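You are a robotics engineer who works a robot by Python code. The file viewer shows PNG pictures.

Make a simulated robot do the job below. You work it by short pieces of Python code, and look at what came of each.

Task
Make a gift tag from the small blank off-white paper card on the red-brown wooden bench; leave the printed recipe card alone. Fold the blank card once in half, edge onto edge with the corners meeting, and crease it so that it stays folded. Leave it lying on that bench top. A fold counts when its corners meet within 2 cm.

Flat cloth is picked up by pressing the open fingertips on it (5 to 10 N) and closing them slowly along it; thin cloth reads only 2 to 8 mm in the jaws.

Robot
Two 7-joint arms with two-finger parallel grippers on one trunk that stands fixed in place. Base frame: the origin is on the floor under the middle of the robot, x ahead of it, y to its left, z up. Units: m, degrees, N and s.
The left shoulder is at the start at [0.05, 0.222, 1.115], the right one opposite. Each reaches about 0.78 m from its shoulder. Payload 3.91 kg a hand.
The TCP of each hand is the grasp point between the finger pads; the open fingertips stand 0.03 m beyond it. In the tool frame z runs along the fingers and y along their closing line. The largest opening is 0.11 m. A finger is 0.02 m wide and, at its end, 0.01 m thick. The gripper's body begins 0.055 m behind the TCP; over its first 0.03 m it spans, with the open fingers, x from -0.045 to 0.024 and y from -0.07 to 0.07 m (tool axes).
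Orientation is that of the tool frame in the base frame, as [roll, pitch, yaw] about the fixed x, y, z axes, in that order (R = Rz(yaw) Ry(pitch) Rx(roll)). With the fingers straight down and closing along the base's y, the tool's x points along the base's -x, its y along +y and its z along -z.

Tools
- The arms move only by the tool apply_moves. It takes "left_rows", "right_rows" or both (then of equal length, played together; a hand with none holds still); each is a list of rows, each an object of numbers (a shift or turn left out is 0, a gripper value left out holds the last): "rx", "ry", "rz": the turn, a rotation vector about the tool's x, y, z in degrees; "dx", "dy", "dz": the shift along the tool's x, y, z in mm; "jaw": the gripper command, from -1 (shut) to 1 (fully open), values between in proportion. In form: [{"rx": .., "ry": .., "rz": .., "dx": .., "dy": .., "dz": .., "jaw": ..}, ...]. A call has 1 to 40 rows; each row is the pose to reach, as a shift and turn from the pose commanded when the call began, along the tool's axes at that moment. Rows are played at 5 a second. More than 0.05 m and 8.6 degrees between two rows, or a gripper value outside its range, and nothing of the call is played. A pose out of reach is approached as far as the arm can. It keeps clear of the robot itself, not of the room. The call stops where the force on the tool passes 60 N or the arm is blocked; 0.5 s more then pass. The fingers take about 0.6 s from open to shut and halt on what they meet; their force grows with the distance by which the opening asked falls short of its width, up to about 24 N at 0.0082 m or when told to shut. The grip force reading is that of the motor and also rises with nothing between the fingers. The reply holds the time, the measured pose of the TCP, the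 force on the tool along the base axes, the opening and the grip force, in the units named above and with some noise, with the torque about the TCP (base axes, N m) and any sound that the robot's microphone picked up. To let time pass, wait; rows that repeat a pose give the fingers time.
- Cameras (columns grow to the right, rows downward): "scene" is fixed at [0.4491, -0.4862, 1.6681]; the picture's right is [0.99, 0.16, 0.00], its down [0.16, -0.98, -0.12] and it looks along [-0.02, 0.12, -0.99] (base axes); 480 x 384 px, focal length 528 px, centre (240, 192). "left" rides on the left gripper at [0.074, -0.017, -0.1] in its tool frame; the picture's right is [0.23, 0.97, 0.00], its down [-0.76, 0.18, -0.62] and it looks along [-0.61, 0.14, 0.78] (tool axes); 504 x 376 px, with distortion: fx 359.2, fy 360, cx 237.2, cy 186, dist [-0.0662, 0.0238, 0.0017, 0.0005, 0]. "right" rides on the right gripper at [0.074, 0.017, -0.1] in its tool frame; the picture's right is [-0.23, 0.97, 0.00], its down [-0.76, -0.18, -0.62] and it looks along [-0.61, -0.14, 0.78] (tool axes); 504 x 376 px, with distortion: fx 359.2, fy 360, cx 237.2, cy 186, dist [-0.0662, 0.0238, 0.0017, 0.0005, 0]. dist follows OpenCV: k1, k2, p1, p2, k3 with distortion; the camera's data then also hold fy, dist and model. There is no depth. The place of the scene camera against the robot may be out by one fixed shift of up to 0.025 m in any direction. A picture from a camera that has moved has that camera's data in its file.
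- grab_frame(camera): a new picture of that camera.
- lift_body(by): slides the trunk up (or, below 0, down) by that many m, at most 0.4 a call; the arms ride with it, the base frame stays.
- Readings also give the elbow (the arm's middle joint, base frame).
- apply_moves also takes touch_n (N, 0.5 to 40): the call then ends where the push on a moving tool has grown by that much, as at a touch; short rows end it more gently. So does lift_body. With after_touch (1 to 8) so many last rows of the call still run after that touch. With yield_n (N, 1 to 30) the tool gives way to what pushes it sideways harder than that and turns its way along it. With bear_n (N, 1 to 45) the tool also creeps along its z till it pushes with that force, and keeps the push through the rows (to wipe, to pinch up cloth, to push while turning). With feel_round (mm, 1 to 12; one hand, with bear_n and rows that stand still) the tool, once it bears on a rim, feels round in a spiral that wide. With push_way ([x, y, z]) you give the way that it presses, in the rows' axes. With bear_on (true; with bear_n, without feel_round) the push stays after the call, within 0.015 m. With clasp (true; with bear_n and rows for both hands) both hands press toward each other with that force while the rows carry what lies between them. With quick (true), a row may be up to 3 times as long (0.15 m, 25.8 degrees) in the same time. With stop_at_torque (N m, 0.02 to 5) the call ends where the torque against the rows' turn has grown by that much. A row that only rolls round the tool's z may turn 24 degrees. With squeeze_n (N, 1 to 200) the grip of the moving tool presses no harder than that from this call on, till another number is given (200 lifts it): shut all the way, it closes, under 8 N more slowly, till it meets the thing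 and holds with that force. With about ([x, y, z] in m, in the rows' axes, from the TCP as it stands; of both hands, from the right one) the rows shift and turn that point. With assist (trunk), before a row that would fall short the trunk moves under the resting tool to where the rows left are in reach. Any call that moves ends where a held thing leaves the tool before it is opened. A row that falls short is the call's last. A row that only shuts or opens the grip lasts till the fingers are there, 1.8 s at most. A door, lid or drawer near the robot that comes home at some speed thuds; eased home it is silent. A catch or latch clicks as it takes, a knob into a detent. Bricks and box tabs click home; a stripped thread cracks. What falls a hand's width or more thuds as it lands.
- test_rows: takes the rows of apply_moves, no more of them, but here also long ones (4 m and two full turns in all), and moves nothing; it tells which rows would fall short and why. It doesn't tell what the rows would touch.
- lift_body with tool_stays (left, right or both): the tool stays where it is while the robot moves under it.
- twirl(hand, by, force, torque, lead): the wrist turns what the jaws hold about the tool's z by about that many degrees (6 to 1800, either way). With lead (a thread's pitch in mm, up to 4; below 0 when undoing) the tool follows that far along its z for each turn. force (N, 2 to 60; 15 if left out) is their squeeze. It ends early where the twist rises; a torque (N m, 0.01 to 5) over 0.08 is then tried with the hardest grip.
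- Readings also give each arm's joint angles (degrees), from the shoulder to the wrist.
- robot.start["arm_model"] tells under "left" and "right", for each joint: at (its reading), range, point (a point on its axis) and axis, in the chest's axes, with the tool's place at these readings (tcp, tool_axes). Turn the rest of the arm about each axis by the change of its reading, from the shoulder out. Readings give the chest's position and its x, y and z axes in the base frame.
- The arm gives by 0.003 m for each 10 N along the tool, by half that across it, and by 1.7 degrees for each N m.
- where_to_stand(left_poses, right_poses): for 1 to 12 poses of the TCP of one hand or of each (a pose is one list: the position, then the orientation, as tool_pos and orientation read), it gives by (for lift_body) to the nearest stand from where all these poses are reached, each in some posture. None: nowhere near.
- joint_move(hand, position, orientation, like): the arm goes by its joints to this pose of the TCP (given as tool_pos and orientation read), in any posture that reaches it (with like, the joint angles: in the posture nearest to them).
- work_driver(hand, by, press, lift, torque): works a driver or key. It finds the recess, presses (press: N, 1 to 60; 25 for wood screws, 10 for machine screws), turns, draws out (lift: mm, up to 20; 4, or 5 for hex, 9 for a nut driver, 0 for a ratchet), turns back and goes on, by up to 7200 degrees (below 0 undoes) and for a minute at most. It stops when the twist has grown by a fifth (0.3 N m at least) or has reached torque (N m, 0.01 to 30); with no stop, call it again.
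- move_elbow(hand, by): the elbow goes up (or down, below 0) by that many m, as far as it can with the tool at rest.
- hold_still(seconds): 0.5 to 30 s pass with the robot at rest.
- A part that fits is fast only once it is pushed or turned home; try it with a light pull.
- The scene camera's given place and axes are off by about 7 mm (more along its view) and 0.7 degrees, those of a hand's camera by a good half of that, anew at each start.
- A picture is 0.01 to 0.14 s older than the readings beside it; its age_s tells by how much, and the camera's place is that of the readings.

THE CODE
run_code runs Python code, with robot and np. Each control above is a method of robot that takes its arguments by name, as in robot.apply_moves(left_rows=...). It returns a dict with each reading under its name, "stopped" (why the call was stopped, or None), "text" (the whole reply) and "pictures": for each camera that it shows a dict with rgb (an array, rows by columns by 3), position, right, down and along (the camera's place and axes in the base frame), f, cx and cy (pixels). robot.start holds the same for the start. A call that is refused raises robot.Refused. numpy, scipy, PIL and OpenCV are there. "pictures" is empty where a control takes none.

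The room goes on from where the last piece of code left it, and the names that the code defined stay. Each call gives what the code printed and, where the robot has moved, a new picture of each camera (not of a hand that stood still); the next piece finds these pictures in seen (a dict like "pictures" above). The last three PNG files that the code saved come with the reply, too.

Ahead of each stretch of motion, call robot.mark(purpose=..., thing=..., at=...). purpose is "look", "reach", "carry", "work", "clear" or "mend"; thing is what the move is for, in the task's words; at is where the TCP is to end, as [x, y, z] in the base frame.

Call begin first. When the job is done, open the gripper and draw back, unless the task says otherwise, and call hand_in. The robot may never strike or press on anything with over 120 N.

Request:
begin()

```text
The code runs in /workdir/runs/start0.
clock: 0.0
left_tool_pos: [0.4666, -0.0237, 1.0229]
left_orientation: [-180.0, 0.0, -179.8]
left_wrist_force: [0.0, 0.0, 0.1]
left_moment: [0.0, 0.01, 0.0]
left_gripper_width: 0.1101
left_grasp_force: 0.0
left_joint angles: [86.3, 2.8, -64.8, 74.1, 78.9, -112.9, 68.3]
left_elbow: [0.3487, 0.2188, 1.0996]
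right_tool_pos: [0.2909, -0.4506, 0.9666]
right_orientation: [180.0, 0.0, -179.9]
right_wrist_force: [0.8, -0.7, 0.5]
right_moment: [-0.04, -0.02, 0.02]
right_gripper_width: 0.1099
right_grasp_force: 0.0
right_joint angles: [-21.2, 72.1, 42.2, 118.5, 84.0, -115.2, 17.4]
right_elbow: [0.0345, -0.5108, 1.0345]
trunk travel left (down, up): [-0.357, 0.126]
chest position: [-0.0, -0.0002, 1.1145]
chest axes: [[1.0, 0.0004, 0.0], [-0.0004, 1.0, 0.0], [0.0, 0.0, 1.0]]
at 0 s; pictures: scene, right, left
```

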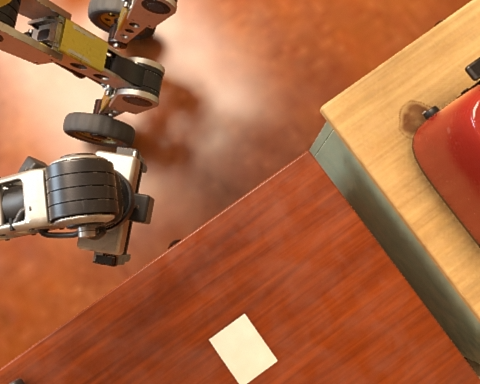

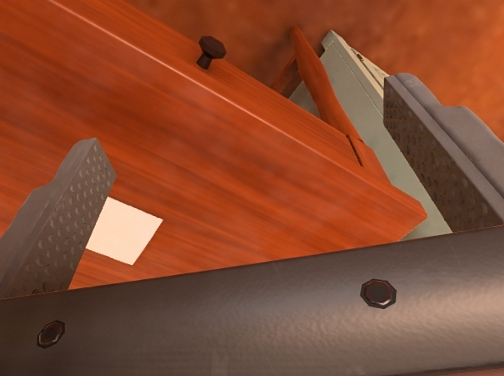

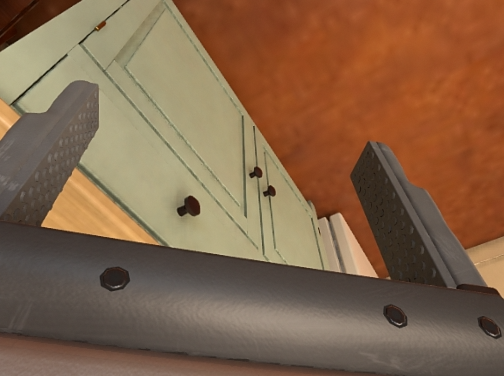

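```python
import numpy as np, cv2
from PIL import Image
s=robot.start
for k,v in s.items():
    if k not in('pictures','text'): print(k,v)
for c,p in s['pictures'].items():
    print(c,{k:v for k,v in p.items() if k!='rgb'})
    Image.fromarray(p['rgb']).resize((p['rgb'].shape[1]*3,p['rgb'].shape[0]*3),Image.BICUBIC).save(f'{c}.png')
```

```text
stopped None
clock 0.0
left_tool_pos [0.4666, -0.0237, 1.0229]
left_orientation [-180.0, 0.0, -179.8]
left_wrist_force [0.0, 0.0, 0.1]
left_moment [0.0, 0.01, 0.0]
left_gripper_width 0.1101
left_grasp_force 0.0
left_joint angles [86.3, 2.8, -64.8, 74.1, 78.9, -112.9, 68.3]
left_elbow [0.3487, 0.2188, 1.0996]
right_tool_pos [0.2909, -0.4506, 0.9666]
right_orientation [180.0, 0.0, -179.9]
right_wrist_force [0.8, -0.7, 0.5]
right_moment [-0.04, -0.02, 0.02]
right_gripper_width 0.1099
right_grasp_force 0.0
right_joint angles [-21.2, 72.1, 42.2, 118.5, 84.0, -115.2, 17.4]
right_elbow [0.0345, -0.5108, 1.0345]
trunk travel left (down, up) [-0.357, 0.126]
chest position [-0.0, -0.0002, 1.1145]
chest axes [[1.0, 0.0004, 0.0], [-0.0004, 1.0, 0.0], [0.0, 0.0, 1.0]]
arm_model {'left': {'at': [86.3, 2.78, -64.79, 74.1, 78.9, -112.86, 68.35], 'range': [[-66.0, 170.0], [-23.0, 147.0], [-147.0, 147.0], [2.0, 144.0], [-164.0, 164.0], [-115.0, 115.0], [-172.0, 172.0]], 'point': [[0.05, 0.1578, 0.0], [0.05, 0.2222, 0.0], [0.139, 0.2266, -0.0058], [0.3481, 0.2186, -0.0107], [0.3983, 0.1456, 0.0215], [0.4652, -0.022, 0.0976], [0.4652, -0.022, 0.0426]], 'axis': [[0.0, -1.0, 0.0], [0.0645, 0.0, 0.9979], [-0.9967, -0.0485, 0.0644], [-0.0378, -0.4255, -0.9042], [-0.3416, 0.8558, -0.3884], [-0.9288, -0.3707, 0.0003], [0.0003, 0.0, 1.0]], 'slides': [False, False, False, False, False, False, False], 'tcp': [0.4652, -0.022, -0.0924], 'tool_axes': [[-1.0, -0.0018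, 0.0003], [-0.0018, 1.0, 0.0], [-0.0003, 0.0, -1.0]]}, 'right': {'at': [-21.18, 72.07, 42.2, 118.48, 83.95, -115.16, 17.43], 'range': [[-66.0, 170.0], [-23.0, 147.0], [-147.0, 147.0], [2.0, 144.0], [-164.0, 164.0], [-115.0, 115.0], [-172.0, 172.0]], 'point': [[0.05, -0.1578, 0.0], [0.05, -0.2222, 0.0], [0.0401, -0.3072, -0.0256], [0.0353, -0.5095, -0.0789], [0.1217, -0.5032, -0.0416], [0.2908, -0.4499, 0.0417], [0.2908, -0.4499, -0.0133]], 'axis': [[0.0, -1.0, 0.0], [-0.9324, 0.0, 0.3614], [-0.1112, -0.9514, -0.287], [-0.3716, -0.228, 0.8999], [0.8632, 0.2719, 0.4254], [0.3007, -0.9537, -0.0004], [0.0, 0.0004, -1.0]], 'slides': [False, False, False, False, False, False, False], 'tcp': [0.2908, -0.4498, -0.1483], 'tool_axes': [[-1.0, -0.0011, 0.0], [-0.0011, 1.0, 0.0004], [0.0, 0.0004, -1.0]]}}
scene {'position': array([ 0.4491, -0.4862,  1.6681]), 'right': array([0.987 , 0.1607, 0.    ]), 'down': array([ 0.1595, -0.9798, -0.1209]), 'along': array([-0.0194,  0.1194, -0.9927]), 'f': 527.5, 'cx': 240.0, 'cy': 192.0, 'age_s': 0.071}
right {'position': array([ 0.215 , -0.4324,  1.0659]), 'right': array([0.2258, 0.9742, 0.0012]), 'down': array([ 0.7606, -0.1771,  0.6248]), 'along': array([ 0.6089, -0.1401, -0.7809]), 'f': 359.2, 'cx': 237.2, 'cy': 186.0, 'fy': 360.0, 'dist': array([-0.0662,  0.0238,  0.0017,  0.0005,  0.    ]), 'model': 'radial', 'age_s': 0.08}
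left {'position': array([ 0.393 , -0.0395,  1.1231]), 'right': array([-2.296e-01,  9.733e-01,  7.000e-04]), 'down': array([0.7611, 0.179 , 0.6235]), 'along': array([ 0.6067,  0.1437, -0.7818]), 'f': 359.2, 'cx': 237.2, 'cy': 186.0, 'fy': 360.0, 'dist': array([-0.0662,  0.0238,  0.0017,  0.0005,  0.    ]), 'model': 'radial', 'age_s': 0.082}
at 0 s; pictures: scene.png, right.png, left.png
```

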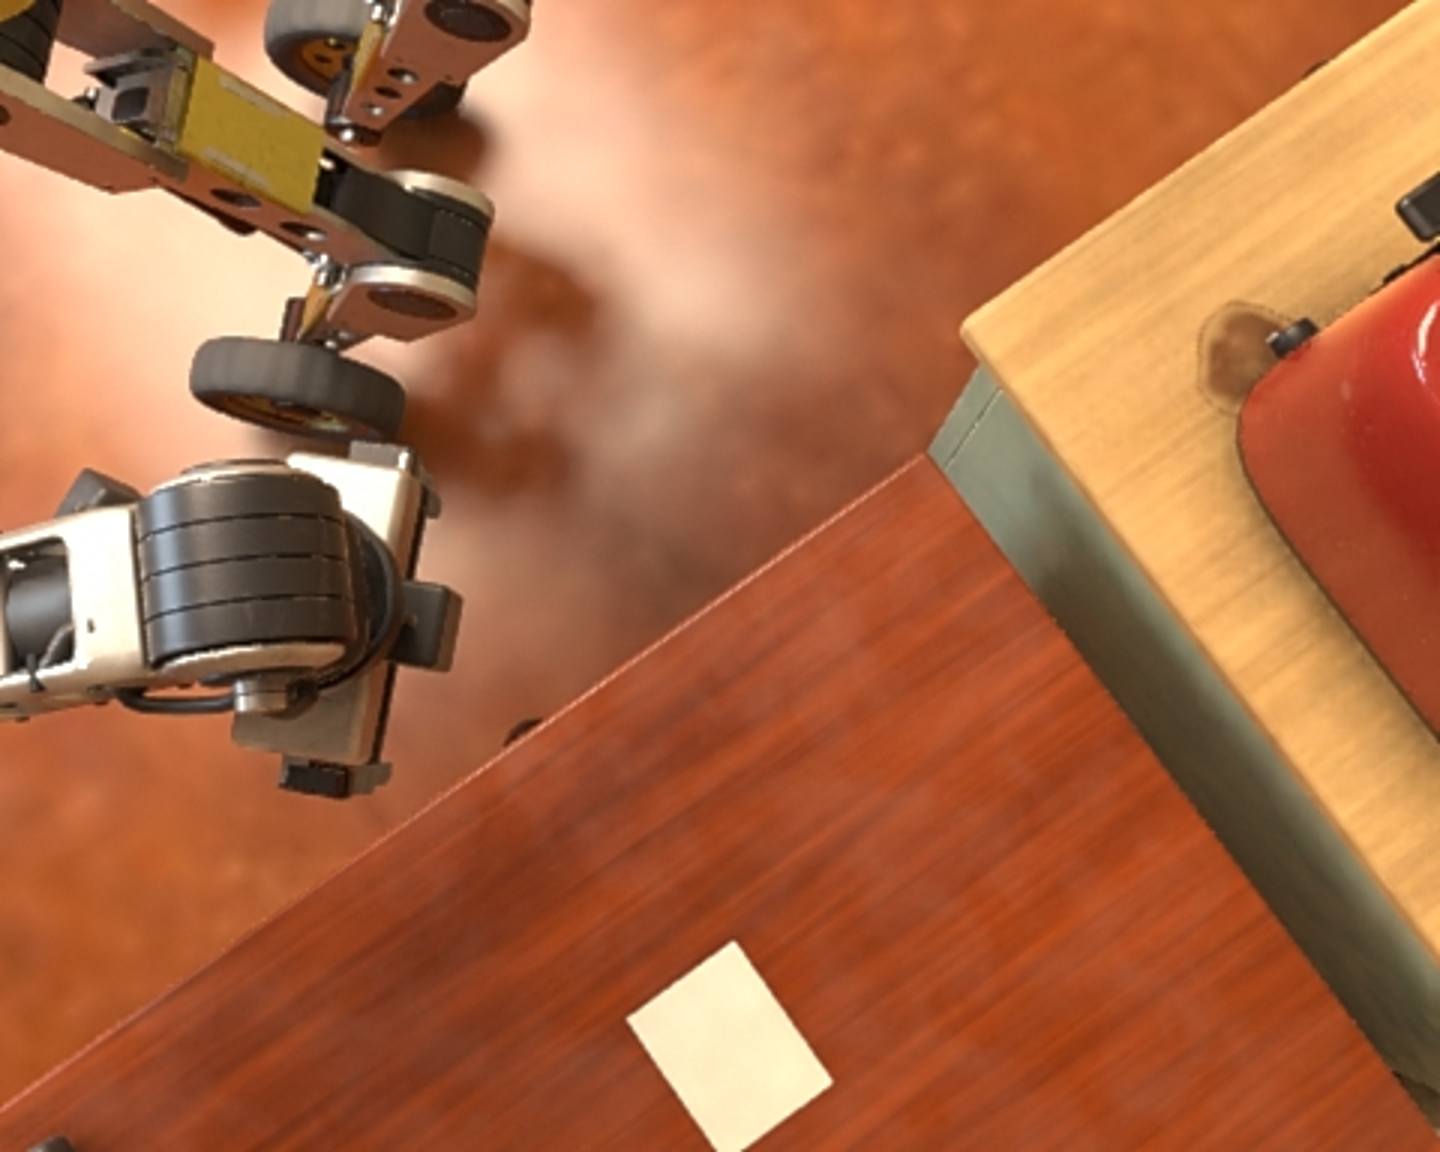

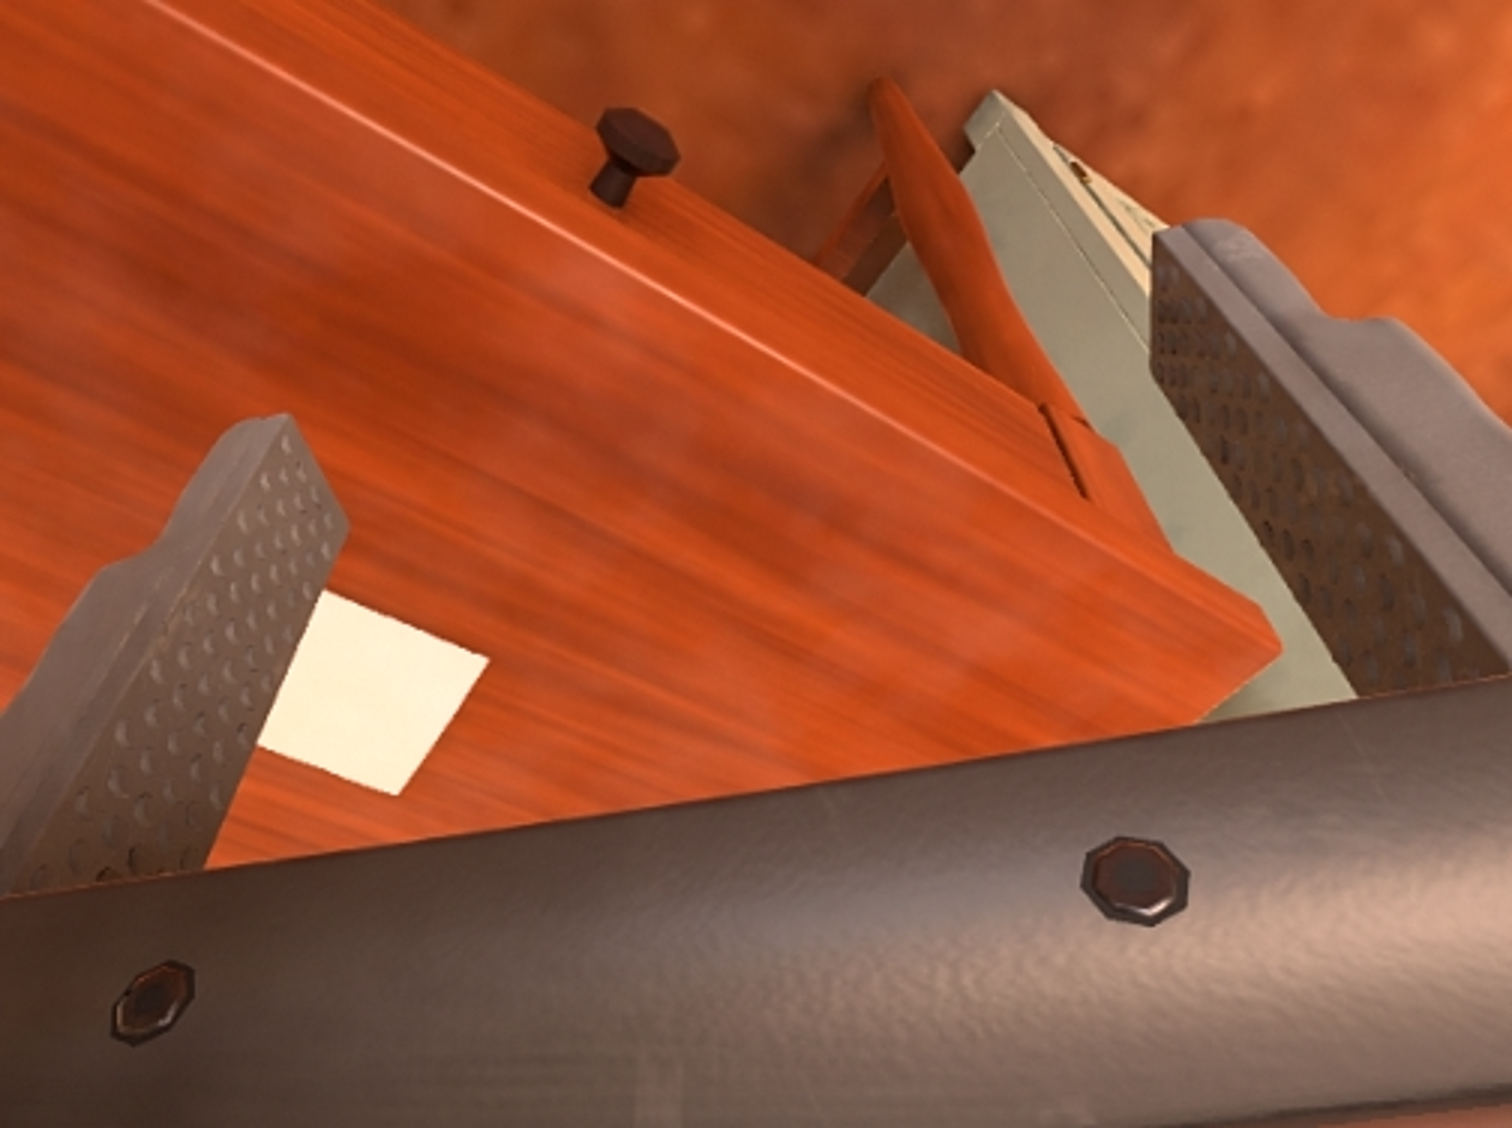

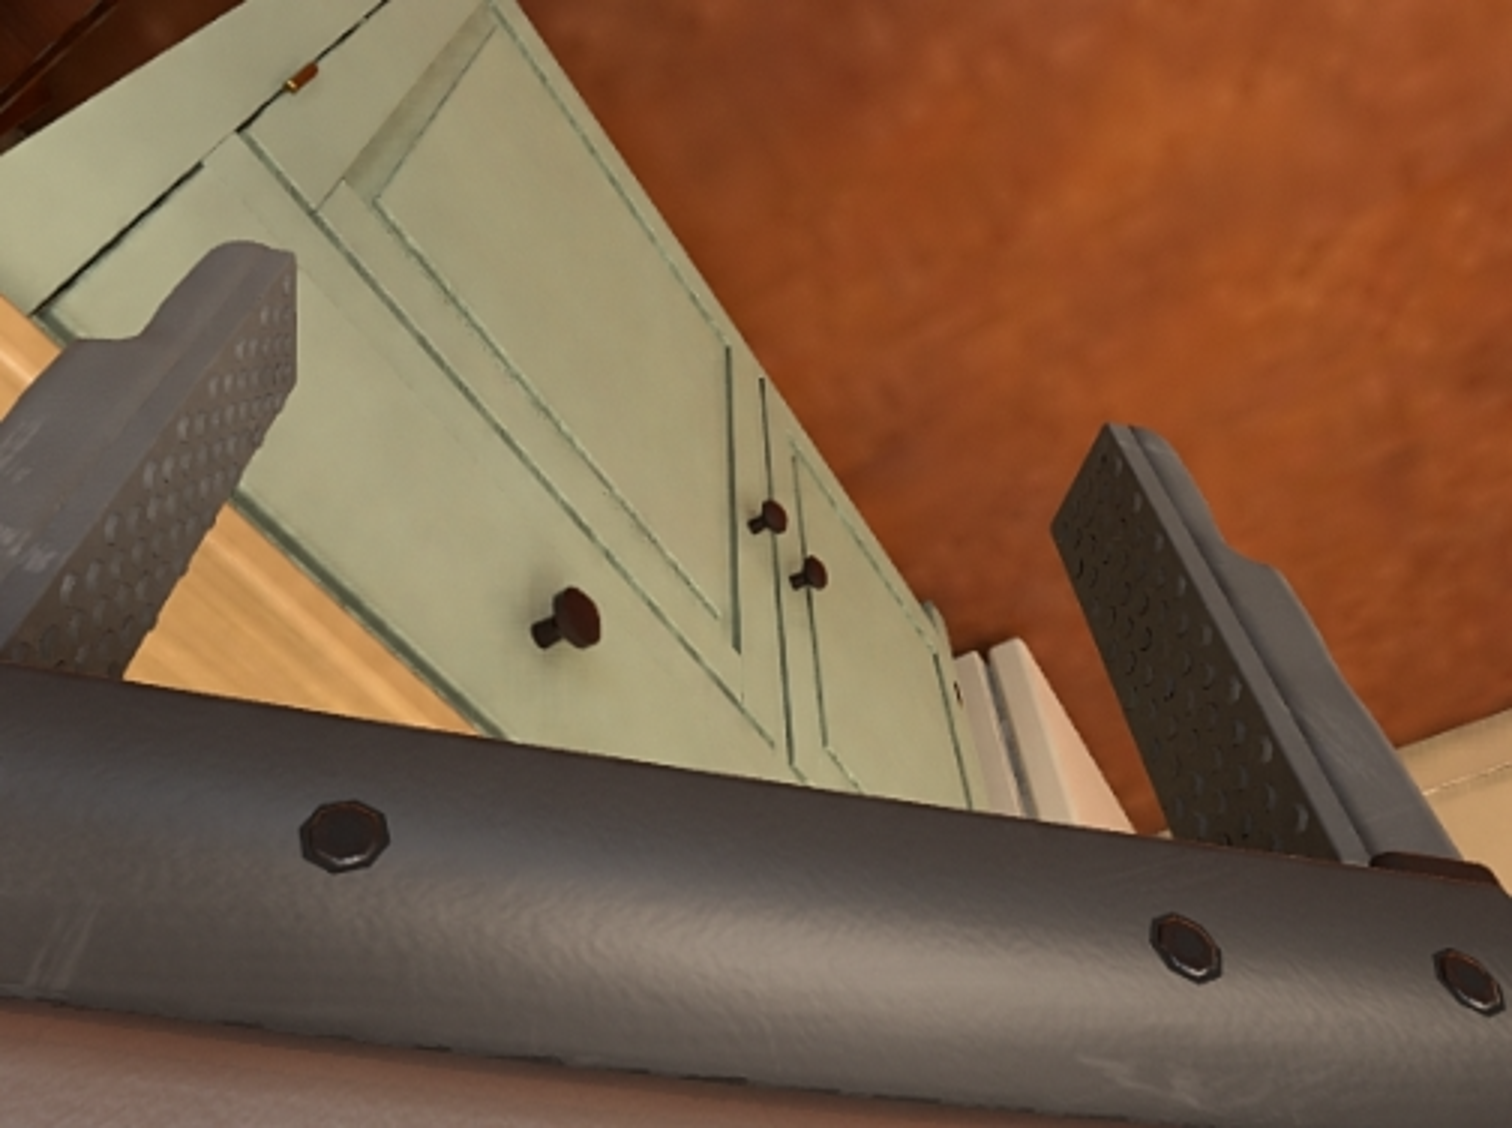

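```python
from scipy.spatial.transform import Rotation as Rot
def ray(p,u,v):
    if 'dist' in p:
        K=np.array([[p['f'],0,p['cx']],[0,p['fy'],p['cy']],[0,0,1]])
        x,y=cv2.undistortPoints(np.array([[[u,v]]],float),K,np.array(p['dist']))[0,0]
    else: x,y=(u-p['cx'])/p['f'],(v-p['cy'])/p['f']
    d=x*np.array(p['right'])+y*np.array(p['down'])+np.array(p['along'])
    return np.array(p['position']),d/np.linalg.norm(d)
def onz(p,u,v,z):
    o,d=ray(p,u,v); return o+d*(z-o[2])/d[2]
def proj(p,P):
    P=np.atleast_2d(P)-np.array(p['position'])
    c=np.stack([P@p['right'],P@p['down'],P@p['along']],1)
    K=np.array([[p['f'],0,p['cx']],[0,p.get('fy',p['f']),p['cy']],[0,0,1]])
    return cv2.projectPoints(c,np.zeros(3),np.zeros(3),K,np.array(p.get('dist',np.zeros(5))))[0][:,0]
def tri(rs):
    A=np.zeros((3,3));b=np.zeros(3)
    for o,d in rs:
        M=np.eye(3)-np.outer(d,d);A+=M;b+=M@o
    X=np.linalg.solve(A,b)
    return X,[np.linalg.norm(np.cross(X-o,d)) for o,d in rs]
S0=s['pictures']['scene'];R0=s['pictures']['right']
f=lambda a:((a[0]+.5)/3-.5,(a[1]+.5)/3-.5)
for n,a,b in [('A',(735,941),(490,659)),('B',(833,1081),(398,795)),('bench',(925,452),(1283,645)),('knob',(524,735),(638,142))]:
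    print(n,tri([ray(S0,*f(a)),ray(R0,*f(b))]))
for z in (.72,.75,.78):
    P=[onz(S0,*f(a),z) for a in [(735,941),(833,1081),(627,1019),(925,452),(0,1110),(1440,1130)]]
    print(z,np.round(P,3),np.linalg.norm(P[0]-P[1]),np.linalg.norm(P[0]-P[2]))
    Q=[onz(R0,*f(a),z) for a in [(490,659),(398,795),(1283,645),(150,0),(900,420)]]
    print(np.round(Q,3),np.linalg.norm(Q[0]-Q[1]))
print(onz(S0,*f((962,328)),.9),onz(S0,*f((1440,980)),.9),onz(S0,*f((1240,420)),1.0))
```

```text
A (array([ 0.47194323, -0.57797792,  0.77221165]), [np.float64(3.1937643467051463e-06), np.float64(3.1937643467872467e-06)])
B (array([ 0.53682649, -0.64347481,  0.77405994]), [np.float64(0.00012390285291228852), np.float64(0.00012390285291239577)])
bench (array([ 0.53542118, -0.28525808,  0.77059902]), [np.float64(0.0024180314637831813), np.float64(0.002418031463783117)])
knob (array([ 0.32533569, -0.48449683,  0.68339932]), [np.float64(0.00017368546424555837), np.float64(0.00017368546424571934)])
0.72 [[ 0.473 -0.583  0.72 ]
 [ 0.542 -0.653  0.72 ]
 [ 0.418 -0.638  0.72 ]
 [ 0.541 -0.276  0.72 ]
 [ 0.068 -0.747  0.72 ]
 [ 0.893 -0.624  0.72 ]] 0.09790483983433389 0.07726682134949953
[[ 0.518 -0.604  0.72 ]
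 [ 0.596 -0.683  0.72 ]
 [ 0.59  -0.257  0.72 ]
 [ 0.24  -0.609  0.72 ]
 [ 0.436 -0.411  0.72 ]] 0.11145639694393639
0.75 [[ 0.473 -0.58   0.75 ]
 [ 0.539 -0.648  0.75 ]
 [ 0.419 -0.633  0.75 ]
 [ 0.538 -0.283  0.75 ]
 [ 0.08  -0.738  0.75 ]
 [ 0.879 -0.619  0.75 ]] 0.09480691219481274 0.07482192667543033
[[ 0.491 -0.589  0.75 ]
 [ 0.563 -0.661  0.75 ]
 [ 0.558 -0.272  0.75 ]
 [ 0.237 -0.594  0.75 ]
 [ 0.417 -0.413  0.75 ]] 0.10178975367039456
0.78 [[ 0.472 -0.577  0.78 ]
 [ 0.536 -0.642  0.78 ]
 [ 0.42  -0.628  0.78 ]
 [ 0.535 -0.29   0.78 ]
 [ 0.092 -0.73   0.78 ]
 [ 0.865 -0.615  0.78 ]] 0.09170898455529146 0.0723770320013611
[[ 0.465 -0.574  0.78 ]
 [ 0.53  -0.639  0.78 ]
 [ 0.525 -0.288  0.78 ]
 [ 0.235 -0.579  0.78 ]
 [ 0.398 -0.415  0.78 ]] 0.09212311039685273
[ 0.53257318 -0.25108601  0.9       ] [ 0.80156413 -0.52905428  0.9       ] [ 0.64562164 -0.3027344   1.        ]
at 0 s; pictures: none, as the robot has not moved
```

```python
ZT=0.772
A,B,C=[onz(S0,*f(a),ZT) for a in [(735,941),(833,1081),(627,1019)]]
ctr=(B+C)/2; n=(B-A)/np.linalg.norm(B-A); t=np.array([-n[1],n[0],0]); up=np.array([0,0,1.])
print(ctr,n,t,np.linalg.norm(B-A),np.linalg.norm(C-A),(C-A)@n)
def Rtool(n,tilt=0,lean=0):
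    t=np.array([-n[1],n[0],0])
    R=np.stack([-t,-n,-up],1)
    return R@Rot.from_euler('x',tilt,degrees=True).as_matrix()@Rot.from_euler('y',lean,degrees=True).as_matrix()
def rpy(R): return Rot.from_matrix(R).as_euler('xyz',degrees=True)
def pose(r,h='right'): return np.array(r[h+'_tool_pos']),Rot.from_euler('xyz',r[h+'_orientation'],degrees=True).as_matrix()
def row(p0,R0_,p,R,jaw=None):
    d=R0_.T@(p-p0)*1000; rv=Rot.from_matrix(R0_.T@R).as_rotvec(degrees=True)
    o=dict(dx=float(d[0]),dy=float(d[1]),dz=float(d[2]),rx=float(rv[0]),ry=float(rv[1]),rz=float(rv[2]))
    if jaw is not None:o['jaw']=float(jaw)
    return o
print(Rtool(n,10)[:,2])
p0,Rr=pose(s)
for back in (0,.01,.03,.05,.07,.1):
    P=ctr-back*n+up*.03
    print(back,robot.where_to_stand(right_poses=[list(P)+list(rpy(Rtool(n)))])['text'])
    print('   ',robot.test_rows(right_rows=[row(p0,Rr,P,Rtool(n))])['text'])
```

```text
[ 0.47848003 -0.6364651   0.772     ] [ 0.70393995 -0.71025949  0.        ] [0.71025949 0.70393995 0.        ] 0.09253509859249709 0.07302900391444622 -0.00029058956832219904
[ 0.12223789 -0.12333527 -0.98480775]
0 by: None
    right hand would fall short: row 1 (row 1: joint 1 at its end (1 is at the shoulder); short by 0.067 m and 9.0 degrees; no clear posture reaches the last pose from here; it does with the tool turned by [-21.0, -21.0, 0.0] degrees about the base axes; with assist the robot looks for a place from which the rows are in reach)
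0.01 by: None
    right hand would fall short: row 1 (row 1: joint 1 at its end (1 is at the shoulder); short by 0.061 m and 9.0 degrees; the last pose is in reach with the trunk moved by -0.1 m; with assist the robot looks for a place from which the rows are in reach)
0.03 by: None
    right hand would fall short: row 1 (row 1: joint 1 at its end (1 is at the shoulder); short by 0.043 m and 7.0 degrees; another posture of the arm reaches the last pose; with assist the robot looks for a place from which the rows are in reach)
0.05 by: -0.1
    right hand would fall short: row 1 (row 1: joint 1 at its end (1 is at the shoulder); short by 0.028 m and 5.0 degrees; another posture of the arm reaches the last pose; with assist the robot looks for a place from which the rows are in reach)
0.07 by: -0.1
    right hand would fall short: row 1 (row 1: joint 1 at its end (1 is at the shoulder); short by 0.01 m and 2.0 degrees; another posture of the arm reaches the last pose; with assist the robot looks for a place from which the rows are in reach)
0.1 by: -0.1
    every row is in reach
at 0 s; pictures: scene
```

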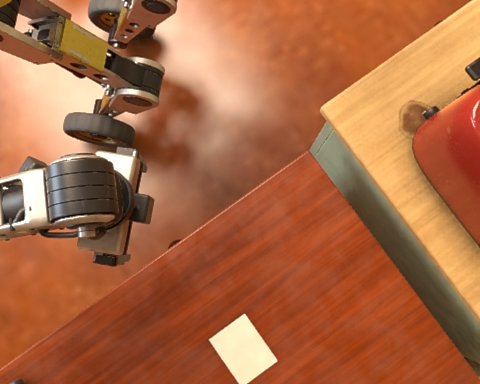

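```python
from scipy.optimize import least_squares
M=s['arm_model']['right']
def fk(q,chest=np.array([0,0,1.1145]),M=M):
    R=np.eye(3);T=np.zeros(3);pts=[]
    for i in range(7):
        a=np.array(M['axis'][i]);a=a/np.linalg.norm(a);p=np.array(M['point'][i])
        pts.append(R@p+T+chest)
        Ri=Rot.from_rotvec(a*np.radians(q[i]-M['at'][i])).as_matrix()
        T=R@(p-Ri@p)+T;R=R@Ri
    return R@np.array(M['tcp'])+T+chest,R@np.array(M['tool_axes']).T,pts
lo,hi=np.array(M['range']).T
def ik(P,R,q0,chest=np.array([0,0,1.1145]),w=1e-5):
    def res(q):
        p,r,_=fk(q,chest)
        return np.r_[p-P,0.2*Rot.from_matrix(R.T@r).as_rotvec(),w*(q-q0)]
    o=least_squares(res,np.clip(q0,lo+.1,hi-.1),bounds=(lo,hi))
    return o.x,np.linalg.norm(o.fun[:6])
for cz in (1.1145,1.06,1.0145):
  for back,h in ((.09,.09),(.07,.03),(.05,.03),(.035,.03),(.13,.03)):
    for q0 in ([20,65,10,60,84,-90,30],[45,60,0,50,60,-90,30]):
        ch=np.array([0,0,cz])
        q,e=ik(ctr-back*n+up*h,Rtool(n),np.array(q0,float),ch)
        print(cz,back,h,q.round(0),round(e,4),fk(q,ch)[2][3].round(3))
```

```text
1.1145 0.09 0.09 [ 35.  65. -19.  67.  64. -98. -58.] 0.0 [ 0.14  -0.49   1.019]
1.1145 0.09 0.09 [ 35.  65. -19.  67.  64. -98. -58.] 0.0 [ 0.14  -0.49   1.019]
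1.1145 0.07 0.03 [ 38.  59. -23.  54.  60. -90. -65.] 0.0 [ 0.164 -0.473  1.   ]
1.1145 0.07 0.03 [ 38.  59. -23.  54.  59. -91. -65.] 0.0 [ 0.164 -0.472  0.999]
1.1145 0.05 0.03 [ 47.  55. -26.  43.  56. -89. -70.] 0.0 [ 0.191 -0.462  1.006]
1.1145 0.05 0.03 [ 46.  55. -25.  43.  55. -90. -71.] 0.0 [ 0.191 -0.461  1.005]
1.1145 0.035 0.03 [ 54.  52. -29.  32.  52. -87. -76.] 0.0 [ 0.216 -0.45   1.017]
1.1145 0.035 0.03 [ 54.  51. -26.  32.  50. -88. -76.] 0.0 [ 0.216 -0.449  1.015]
1.1145 0.13 0.03 [ 17.  68. -15.  77.  69. -88. -51.] 0.0 [ 0.103 -0.496  1.007]
1.1145 0.13 0.03 [ 17.  68. -15.  77.  69. -88. -51.] 0.0 [ 0.103 -0.496  1.008]
1.06 0.09 0.09 [  42.   67.  -19.   69.   64. -106.  -57.] 0.0 [ 0.147 -0.493  0.981]
1.06 0.09 0.09 [  42.   67.  -20.   69.   64. -106.  -57.] 0.0 [ 0.147 -0.493  0.982]
1.06 0.07 0.03 [ 42.  62. -23.  59.  60. -98. -63.] 0.0 [ 0.162 -0.481  0.964]
1.06 0.07 0.03 [ 42.  62. -22.  59.  60. -98. -63.] 0.0 [ 0.162 -0.481  0.963]
1.06 0.05 0.03 [ 50.  59. -26.  49.  56. -97. -68.] 0.0 [ 0.186 -0.472  0.969]
1.06 0.05 0.03 [ 50.  58. -25.  49.  55. -97. -68.] 0.0 [ 0.187 -0.471  0.968]
1.06 0.035 0.03 [ 57.  55. -28.  39.  53. -95. -73.] 0.0 [ 0.207 -0.462  0.978]
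1.06 0.035 0.03 [ 56.  55. -26.  39.  51. -96. -73.] 0.0 [ 0.208 -0.461  0.976]
1.06 0.13 0.03 [ 20.  71. -12.  81.  71. -95. -49.] 0.0 [ 0.102 -0.503  0.973]
1.06 0.13 0.03 [ 20.  71. -13.  81.  71. -95. -49.] 0.0 [ 0.102 -0.503  0.973]
1.0145 0.09 0.09 [  50.   67.  -21.   68.   63. -112.  -58.] 0.0 [ 0.157 -0.493  0.95 ]
1.0145 0.09 0.09 [  50.   67.  -21.   68.   63. -112.  -58.] 0.0 [ 0.157 -0.493  0.95 ]
1.0145 0.07 0.03 [  47.   63.  -23.   60.   60. -104.  -62.] 0.0 [ 0.165 -0.485  0.933]
1.0145 0.07 0.03 [  47.   63.  -22.   60.   60. -104.  -62.] 0.0 [ 0.166 -0.485  0.933]
1.0145 0.05 0.03 [  55.   60.  -26.   51.   56. -103.  -68.] 0.0 [ 0.188 -0.476  0.94 ]
1.0145 0.05 0.03 [  55.   60.  -25.   51.   55. -103.  -68.] 0.0 [ 0.189 -0.475  0.939]
1.0145 0.035 0.03 [  62.   57.  -29.   42.   52. -101.  -72.] 0.0 [ 0.208 -0.467  0.949]
1.0145 0.035 0.03 [  61.   57.  -27.   42.   51. -101.  -72.] 0.0 [ 0.209 -0.466  0.947]
1.0145 0.13 0.03 [  25.   73.  -11.   83.   73. -102.  -49.] 0.0 [ 0.106 -0.506  0.94 ]
1.0145 0.13 0.03 [  25.   73.  -12.   83.   73. -101.  -49.] 0.0 [ 0.105 -0.506  0.941]
at 0 s; pictures: none, as the robot has not moved
```

```python
P=ctr-0.06*n+up*0.095
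q,e=ik(P,Rtool(n),np.array([40,60,-15,60,60,-95,-60.]))
q0=np.array(s['right_joint angles'])
path=np.array([fk(q0+(q-q0)*a)[0] for a in np.linspace(0,1,9)])
print(q.round(0),e);print(path.round(3))
assert e<1e-3 and path[:,2].min()>ZT+0.08
robot.mark(purpose='reach',thing='blank card',at=[float(x) for x in P])
r=robot.joint_move(hand='right',position=[float(x) for x in P],orientation=[float(x) for x in rpy(Rtool(n))],like=[float(x) for x in q])
print(r['text'])
```

```text
[  46.   59.  -20.   54.   55. -100.  -66.] 1.2519171867070628e-06
[[ 0.291 -0.45   0.966]
 [ 0.313 -0.473  0.954]
 [ 0.335 -0.495  0.94 ]
 [ 0.355 -0.515  0.924]
 [ 0.375 -0.533  0.907]
 [ 0.393 -0.548  0.892]
 [ 0.409 -0.563  0.879]
 [ 0.424 -0.578  0.87 ]
 [ 0.436 -0.594  0.867]]
clock: 2.9
left_tool_pos: [0.4666, -0.0237, 1.023]
left_orientation: [-180.0, 0.0, -179.8]
left_wrist_force: [-0.8, 0.6, 0.6]
left_moment: [-0.02, 0.0, 0.02]
left_gripper_width: 0.1101
left_grasp_force: 0.0
left_joint angles: [86.4, 2.8, -64.7, 74.1, 78.9, -112.9, 68.4]
left_elbow: [0.3487, 0.2188, 1.0996]
right_tool_pos: [0.4367, -0.5939, 0.8666]
right_orientation: [-180.0, -0.1, -135.1]
right_wrist_force: [0.7, -0.1, -0.5]
right_moment: [-0.01, 0.02, 0.0]
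right_gripper_width: 0.1099
right_grasp_force: 0.1
right_joint angles: [46.0, 59.3, -20.2, 54.3, 55.1, -100.1, -66.3]
right_elbow: [0.1765, -0.4735, 1.0168]
trunk travel left (down, up): [-0.357, 0.126]
chest position: [0.0007, 0.0006, 1.1142]
chest axes: [[1.0, 0.0, 0.0001], [0.0, 1.0, 0.0], [-0.0001, 0.0, 1.0]]
at 3 s; pictures: scene, right
```

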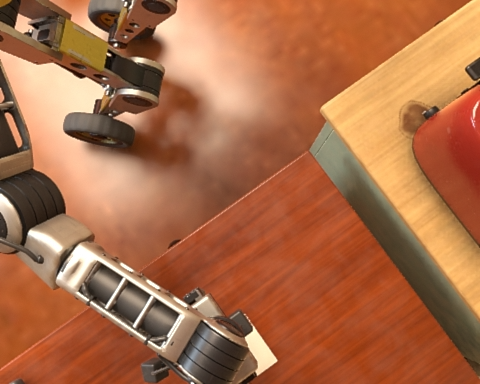

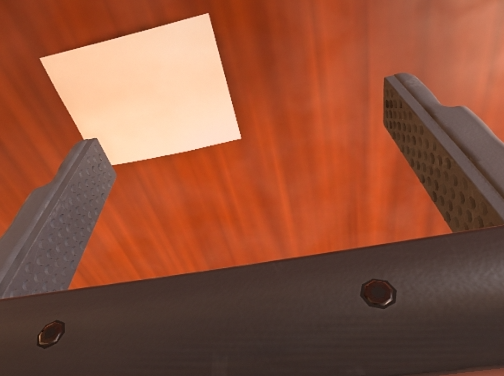

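```python
def grab(cam,N=4):
    ps=[]
    for i in range(N):
        g=robot.grab_frame(camera=cam)
        ps.append(g['pictures'][cam])
    p=dict(ps[-1]); p['rgb']=np.mean([x['rgb'] for x in ps],0).round().astype(np.uint8)
    for k in('position','right','down','along'): p[k]=np.mean([x[k] for x in ps],0)
    return p
def save(p,name,k=3,box=None):
    im=Image.fromarray(p['rgb'])
    if box: im=im.crop(box)
    im.resize((im.width*k,im.height*k),Image.BICUBIC).save(name)
from scipy.ndimage import map_coordinates
def edge(p,a,b,w=4,ch=1,lo_=.1,hi_=.9):
    a=np.array(a,float);b=np.array(b,float);d=(b-a)/np.linalg.norm(b-a);m=np.array([-d[1],d[0]])
    g=p['rgb'][...,ch].astype(float);out=[]
    ss=np.arange(-w,w+.01,.1)
    for k in np.linspace(lo_,hi_,25):
        c=a+(b-a)*k;pts=c+ss[:,None]*m
        v=map_coordinates(g,[pts[:,1],pts[:,0]],order=3,mode='nearest');gr=np.abs(np.gradient(v))
        wt=np.clip(gr-.5*gr.max(),0,None);out.append(c+m*(ss@wt)/wt.sum())
    return np.array(out)
def line(P):
    c=P.mean(0);d=np.linalg.svd(P-c)[2][0];return c,d
def inter(l1,l2):
    k=np.linalg.lstsq(np.stack([l1[1],-l2[1]],1),l2[0]-l1[0],rcond=None)[0];return l1[0]+k[0]*l1[1]
R1=grab('right');save(R1,'r1.png')
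E=[edge(R1,*e) for e in [((241,138),(112,165)),((83,139),(40,58)),((40,58),(209,13)),((209,13),(241,138))]]
for z in (.768,.772,.776):
    L=[line(np.array([onz(R1,*x,z) for x in e])) for e in E]
    a,b,d,c=inter(L[3],L[0]),inter(L[0],L[1]),inter(L[1],L[2]),inter(L[2],L[3])
    print(z,np.round([a,b,d,c],4),np.round([np.linalg.norm(x) for x in (a-b,c-d,a-c,b-d)],4),np.degrees(np.arctan2(*(b-a+d-c)[[1,0]])))
    if z==.772: uvA=proj(R1,a)[0];uvB=proj(R1,b)[0]
print(tri([ray(R1,*uvA),ray(R0,*f((490,659)))]),tri([ray(R1,*uvB),ray(R0,*f((398,795)))]))
p,R=pose(r)
for y in (-.055,.055):
    for x in(-.01,.01): print(x,y,proj(R1,p+R@[x,y,.03])*3+1)
```

```text
0.768 [[ 0.4713 -0.5692  0.768 ]
 [ 0.5414 -0.639   0.768 ]
 [ 0.4862 -0.6938  0.768 ]
 [ 0.4165 -0.6238  0.768 ]] [0.099  0.0988 0.0774 0.0777] -45.00630610874364
0.772 [[ 0.4693 -0.5705  0.772 ]
 [ 0.538  -0.6389  0.772 ]
 [ 0.4839 -0.6926  0.772 ]
 [ 0.4156 -0.624   0.772 ]] [0.0969 0.0968 0.0758 0.0762] -45.006306108743665
0.776 [[ 0.4673 -0.5718  0.776 ]
 [ 0.5346 -0.6388  0.776 ]
 [ 0.4816 -0.6914  0.776 ]
 [ 0.4147 -0.6242  0.776 ]] [0.0949 0.0948 0.0742 0.0746] -45.00630610874364
(array([ 0.46449615, -0.57356572,  0.78105868]), [np.float64(0.00023730045147199065), np.float64(0.0002373004514719273)]) (array([ 0.52986993, -0.63875773,  0.78084905]), [np.float64(0.0004022021698070895), np.float64(0.00040220216980704207)])
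-0.01 -0.055 [[372.60935437 538.44215509]]
0.01 -0.055 [[314.33219844 428.4649527 ]]
-0.01 0.055 [[1116.23442598  394.62034886]]
0.01 0.055 [[1115.2158386   259.96081237]]
at 3 s; pictures: r1.png
```

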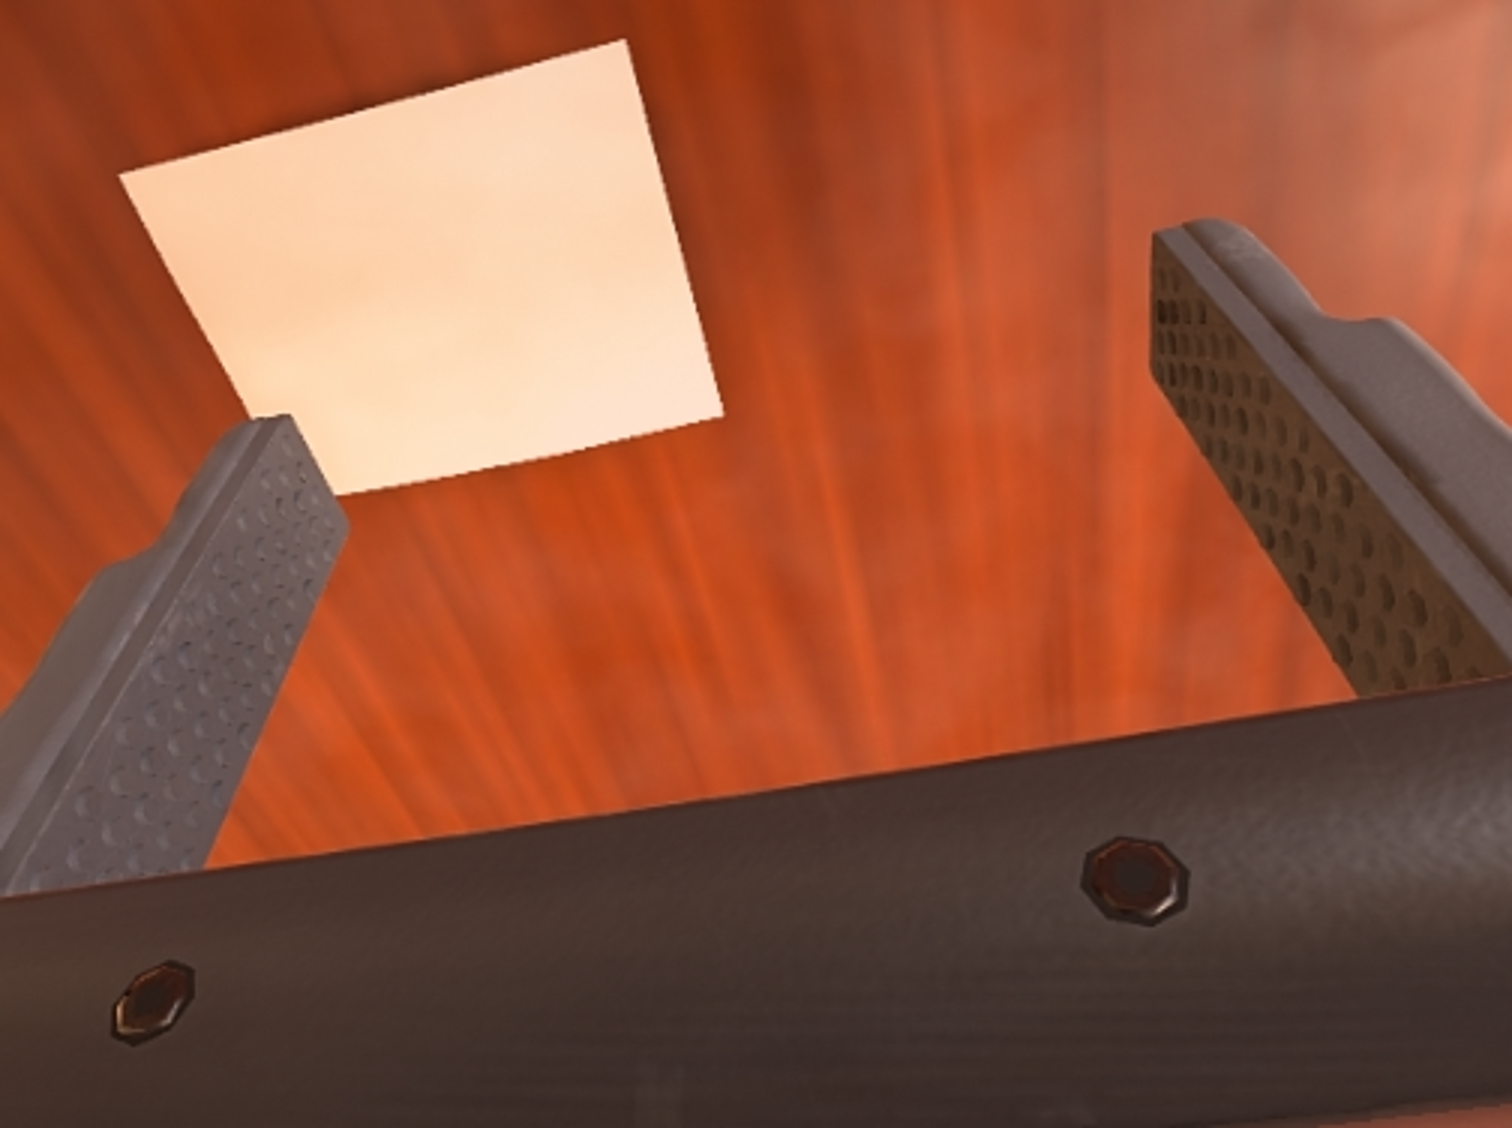

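```python
def camtool(p,r):
    P,R=pose(r)
    return R.T@(p['position']-P),R.T@np.stack([p['right'],p['down'],p['along']],1)
c_t,C_t=camtool(R1,r);print(c_t,C_t.round(3),camtool(R0,s)[0])
def corr(p,x):
    Cw=np.stack([p['right'],p['down'],p['along']],1)
    q=dict(p);q['position']=np.array(p['position'])+Cw@x[:3]
    C2=Cw@Rot.from_rotvec(x[3:6]).as_matrix();q['right'],q['down'],q['along']=C2.T
    return q
pt=dict(R1);pt['position']=c_t;pt['right'],pt['down'],pt['along']=C_t.T
obs=np.array([f(x) for x in [(290,414),(350,527),(1153,234),(1150,371)]])
def res(x):
    w=x[6];g=x[7]
    X=np.array([[w,-g,.03],[-w,-g,.03],[w,g,.03],[-w,g,.03]])
    return np.r_[(proj(corr(pt,x),X)-obs).ravel()/.7,x[:2]/.003,x[2]/.006,x[3:6]/np.radians(.35),(w-.01)/.001,(g-.055)/.001]
o=least_squares(res,np.r_[np.zeros(6),.01,.055]);print(o.x.round(4),o.fun.round(1));XC=o.x
R1c=corr(R1,XC);R0c=corr(R0,XC)
print(tri([ray(R1c,*uvA),ray(R0c,*f((490,659)))]),tri([ray(R1c,*uvB),ray(R0c,*f((398,795)))]))
for z in (.772,.775):
    L=[line(np.array([onz(R1c,*x,z) for x in e])) for e in E]
    a,b,d,c=inter(L[3],L[0]),inter(L[0],L[1]),inter(L[1],L[2]),inter(L[2],L[3])
    print(z,((a+b+c+d)/4).round(4),np.round([np.linalg.norm(x) for x in (a-b,c-d,a-c,b-d)],4),np.degrees(np.arctan2(*(b-a+d-c)[[1,0]])))
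for e in E:
    W=np.array([onz(R1c,*x,.774) for x in e]);c_,d_=line(W);print((np.cross(W-c_,d_)[:,2]*1000).round(2))
```

```text
[ 0.07430863  0.01768973 -0.09897046] [[-0.227 -0.762 -0.606]
 [ 0.974 -0.177 -0.142]
 [ 0.001 -0.623  0.783]] [ 0.07586812  0.01833244 -0.0993    ]
[-0.0005  0.0011  0.0089 -0.001   0.0009 -0.0018  0.0095  0.0557] [ 0.   0.4  0.1 -0.3 -0.2 -0.3  0.1  0.3 -0.2  0.4  1.5 -0.2  0.2 -0.3
 -0.5  0.7]
(array([ 0.46699133, -0.57251902,  0.78038469]), [np.float64(0.0006858911754776612), np.float64(0.0006858911754775599)]) (array([ 0.52942656, -0.6354023 ,  0.7817214 ]), [np.float64(0.0006199579349713673), np.float64(0.000619957934971288)])
0.772 [ 0.4792 -0.6285  0.772 ] [0.0939 0.0937 0.0734 0.0738] -44.87833065126974
0.775 [ 0.4776 -0.6285  0.775 ] [0.0924 0.0922 0.0722 0.0726] -44.87833065126971
[ 0.47  0.23  0.14  0.22  0.34  0.34  0.2  -0.19 -0.4  -0.46 -0.51 -0.4
 -0.27 -0.23 -0.25 -0.2  -0.24 -0.18 -0.12  0.08  0.08  0.17  0.32  0.42
  0.45]
[-0.13  0.02  0.21  0.07  0.01  0.09  0.19  0.01 -0.02  0.05 -0.15 -0.06
 -0.07 -0.13 -0.17 -0.11 -0.19 -0.08 -0.07 -0.06  0.09 -0.    0.1   0.24
  0.15]
[-0.16 -0.18 -0.04 -0.13  0.03 -0.09  0.01  0.05  0.13  0.09  0.19  0.03
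  0.16  0.05  0.11  0.15  0.2   0.01 -0.03  0.01  0.06 -0.06 -0.21 -0.16
 -0.2 ]
[-0.04 -0.01 -0.05 -0.06  0.08  0.09  0.05 -0.1  -0.07  0.07 -0.03 -0.
  0.02  0.05 -0.01  0.02  0.12  0.11 -0.04 -0.14 -0.07 -0.01 -0.05 -0.01
  0.07]
at 3 s; pictures: none, as the robot has not moved
```

```python
ctr=np.array([0.4775,-0.630,0.]);n=np.array([np.cos(np.radians(-45)),np.sin(np.radians(-45)),0]);t=np.array([-n[1],n[0],0])
def W(a,b,z): return ctr+a*n+b*t+z*up
def loc(P): P=np.asarray(P)-ctr; return np.stack([P@n,P@t,P@up],-1)
def show(r):
    p,R=pose(r);F=np.array(r['right_wrist_force']);Mo=np.array(r['right_moment'])
    print('t',r['clock'],'stop',r['stopped'],'| tcp',loc(p).round(4),'tip',loc(p+R[:,2]*.03).round(4),'rot',Rot.from_matrix(Rtool(n).T@R).as_rotvec(degrees=True).round(1),'F',np.round([F@n,F@t,F[2]],1),'M',np.round([Mo@n,Mo@t,Mo[2]],2),'w',r['right_gripper_width'],'g',r['right_grasp_force'],'q',r['right_joint angles'])
def mark(purpose,at,thing='blank card'): robot.mark(purpose=purpose,thing=thing,at=[float(x) for x in at])
from scipy.spatial.transform import Slerp
def seg(p0,R0_,p1,R1_,N,ease=False):
    sl=Slerp([0,1],Rot.from_matrix([R0_,R1_]));out=[]
    for k in range(1,N+1):
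        a=k/N
        if ease:a=a*a*(3-2*a)
        out.append((p0+(p1-p0)*a,sl(a).as_matrix()))
    return out
p,R=pose(r)
Rd=Rtool(n,-2.5);P1=W(-0.047,0,0.826)
rows=[row(p,R,*x) for x in seg(p,R,P1,Rd,4)]
print(robot.test_rows(right_rows=rows+[row(p,R,W(-.047,0,.80),Rd),row(p,R,W(-.107,0,.80),Rd)])['text'])
mark('reach',W(-.047,0,.808))
r=robot.apply_moves(right_rows=rows);show(r)
r=robot.apply_moves(right_rows=[row(P1,Rd,*x) for x in seg(P1,Rd,W(-.047,0,.798),Rd,16)],touch_n=2.0);show(r)
print(r['text'])
```

```text
every row is in reach
t 4.0 stop None | tcp [-4.780e-02 -8.000e-04  8.269e-01] tip [-4.900e-02 -7.000e-04  7.969e-01] rot [-2.3 -0.2 -0. ] F [0.1 0.5 0.2] M [0. 0. 0.] w 0.1099 g 0.0 q [48.9, 54.7, -22.4, 43.4, 52.7, -95.7, -71.1]
t 6.5 stop stopped in row 10 (right hand): the force on the tool changed by as much as was asked; the commanded pose now lies on the row's line, as far along as the tool got | tcp [-4.740e-02 -8.000e-04  8.128e-01] tip [-4.850e-02 -7.000e-04  7.828e-01] rot [-2.2 -0.3  0.2] F [-0.5 -0.5  0.6] M [ 0.01 -0.03  0.03] w 0.1099 g 0.0 q [48.4, 53.9, -22.5, 41.6, 52.3, -93.7, -71.9]
clock: 6.5
left_tool_pos: [0.4666, -0.0237, 1.0228]
left_orientation: [-180.0, 0.0, -179.8]
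left_wrist_force: [0.3, 0.1, 0.1]
left_moment: [0.0, -0.02, -0.05]
left_gripper_width: 0.1101
left_grasp_force: 0.0
left_joint angles: [86.3, 2.8, -64.7, 74.1, 78.9, -112.9, 68.4]
left_elbow: [0.3487, 0.2188, 1.0996]
right_tool_pos: [0.4434, -0.5971, 0.8128]
right_orientation: [177.8, 0.3, -135.2]
right_wrist_force: [-0.7, 0.0, 0.6]
right_moment: [-0.01, -0.03, 0.03]
right_gripper_width: 0.1099
right_grasp_force: 0.0
right_joint angles: [48.4, 53.9, -22.5, 41.6, 52.3, -93.7, -71.9]
right_elbow: [0.1975, -0.4567, 1.0068]
right joints allow a turn about the tool's z of: [260.0, -100.0]
trunk travel left (down, up): [-0.356, 0.126]
chest position: [0.0007, 0.0006, 1.1142]
chest axes: [[1.0, 0.0, 0.0], [0.0, 1.0, 0.0], [0.0, 0.0, 1.0]]
stopped in row 10 (right hand): the force on the tool changed by as much as was asked; the commanded pose now lies on the row's line, as far along as the tool got
at 6 s; pictures: scene, right
```

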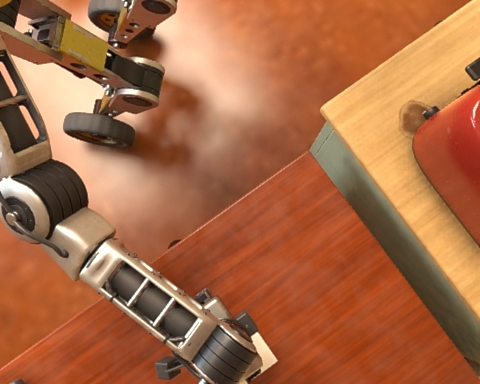

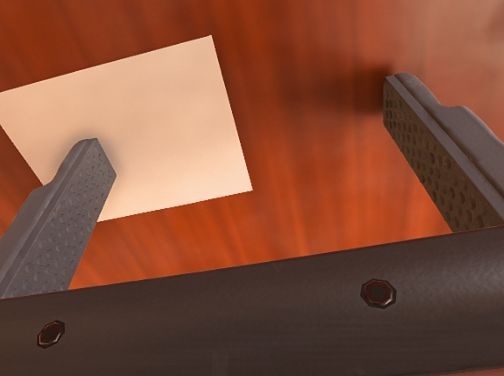

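```python
np.set_printoptions(suppress=True,linewidth=160)
R2=grab('right');R2c=corr(R2,XC)
E2=[edge(R2,*e) for e in [((252,190),(100,221)),((40,182),(2,96)),((2,91),(212,35)),((212,35),(252,190))]]
def quad(pc,E,z):
    L=[line(np.array([onz(pc,*x,z) for x in e])) for e in E]
    a,b,d,c=inter(L[3],L[0]),inter(L[0],L[1]),inter(L[1],L[2]),inter(L[2],L[3])
    print(z,'ctr',loc((a+b+c+d)/4).round(4),'size',np.round([np.linalg.norm(x) for x in (a-b,c-d,a-c,b-d)],4),'yaw',np.degrees(np.arctan2(*(b-a+d-c)[[1,0]])).round(2),(np.degrees(np.arctan2(*(a-c+b-d)[[1,0]]))-90).round(2),loc([a,b,d,c])[:,:2].round(4).tolist())
    return np.array([a,b,d,c])
for z in(.778,.780,.782):
    quad(R1c,E,z);quad(R2c,E2,z)
p,R=pose(r)
P2=p-0.06*n
mark('carry',P2)
r=robot.apply_moves(right_rows=[row(p,Rd,p,Rd)]*2+[row(p,Rd,*x) for x in seg(p,Rd,P2,Rd,9,True)],bear_n=3);show(r)
```

```text
0.778 ctr [-0.0021 -0.      0.778 ] size [0.0909 0.0907 0.071  0.0714] yaw -44.88 -45.07 [[-0.0475, 0.0354], [0.0433, 0.0357], [0.0432, -0.0356], [-0.0475, -0.0356]]
0.778 ctr [-0.0015 -0.0018  0.778 ] size [0.1013 0.0822 0.0714 0.0736] yaw -45.3 -52.71 [[-0.0473, 0.0341], [0.054, 0.0335], [0.0348, -0.0376], [-0.0474, -0.0373]]
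0.78 ctr [-0.0029 -0.0008  0.78  ] size [0.0899 0.0897 0.0702 0.0706] yaw -44.88 -45.07 [[-0.0478, 0.0342], [0.0421, 0.0346], [0.0419, -0.036], [-0.0478, -0.036]]
0.78 ctr [-0.0024 -0.0029  0.78  ] size [0.0997 0.0809 0.0703 0.0724] yaw -45.3 -52.71 [[-0.0475, 0.0325], [0.0522, 0.0318], [0.0333, -0.0381], [-0.0476, -0.0378]]
0.782 ctr [-0.0036 -0.0016  0.782 ] size [0.0889 0.0887 0.0694 0.0698] yaw -44.88 -45.07 [[-0.048, 0.033], [0.0408, 0.0334], [0.0407, -0.0364], [-0.048, -0.0364]]
0.782 ctr [-0.0033 -0.004   0.782 ] size [0.0981 0.0797 0.0692 0.0713] yaw -45.3 -52.71 [[-0.0477, 0.0309], [0.0505, 0.0302], [0.0319, -0.0386], [-0.0478, -0.0383]]
t 9.0 stop None | tcp [-0.1067  0.0004  0.8134] tip [-0.1079  0.0005  0.7834] rot [-2.2 -0.2  0.2] F [ 0.4 -1.   3.3] M [-0.02 -0.18  0.  ] w 0.1099 g 0.0 q [25.3, 62.0, -13.3, 69.6, 62.6, -95.9, -56.8]
at 9 s; pictures: scene, right
```

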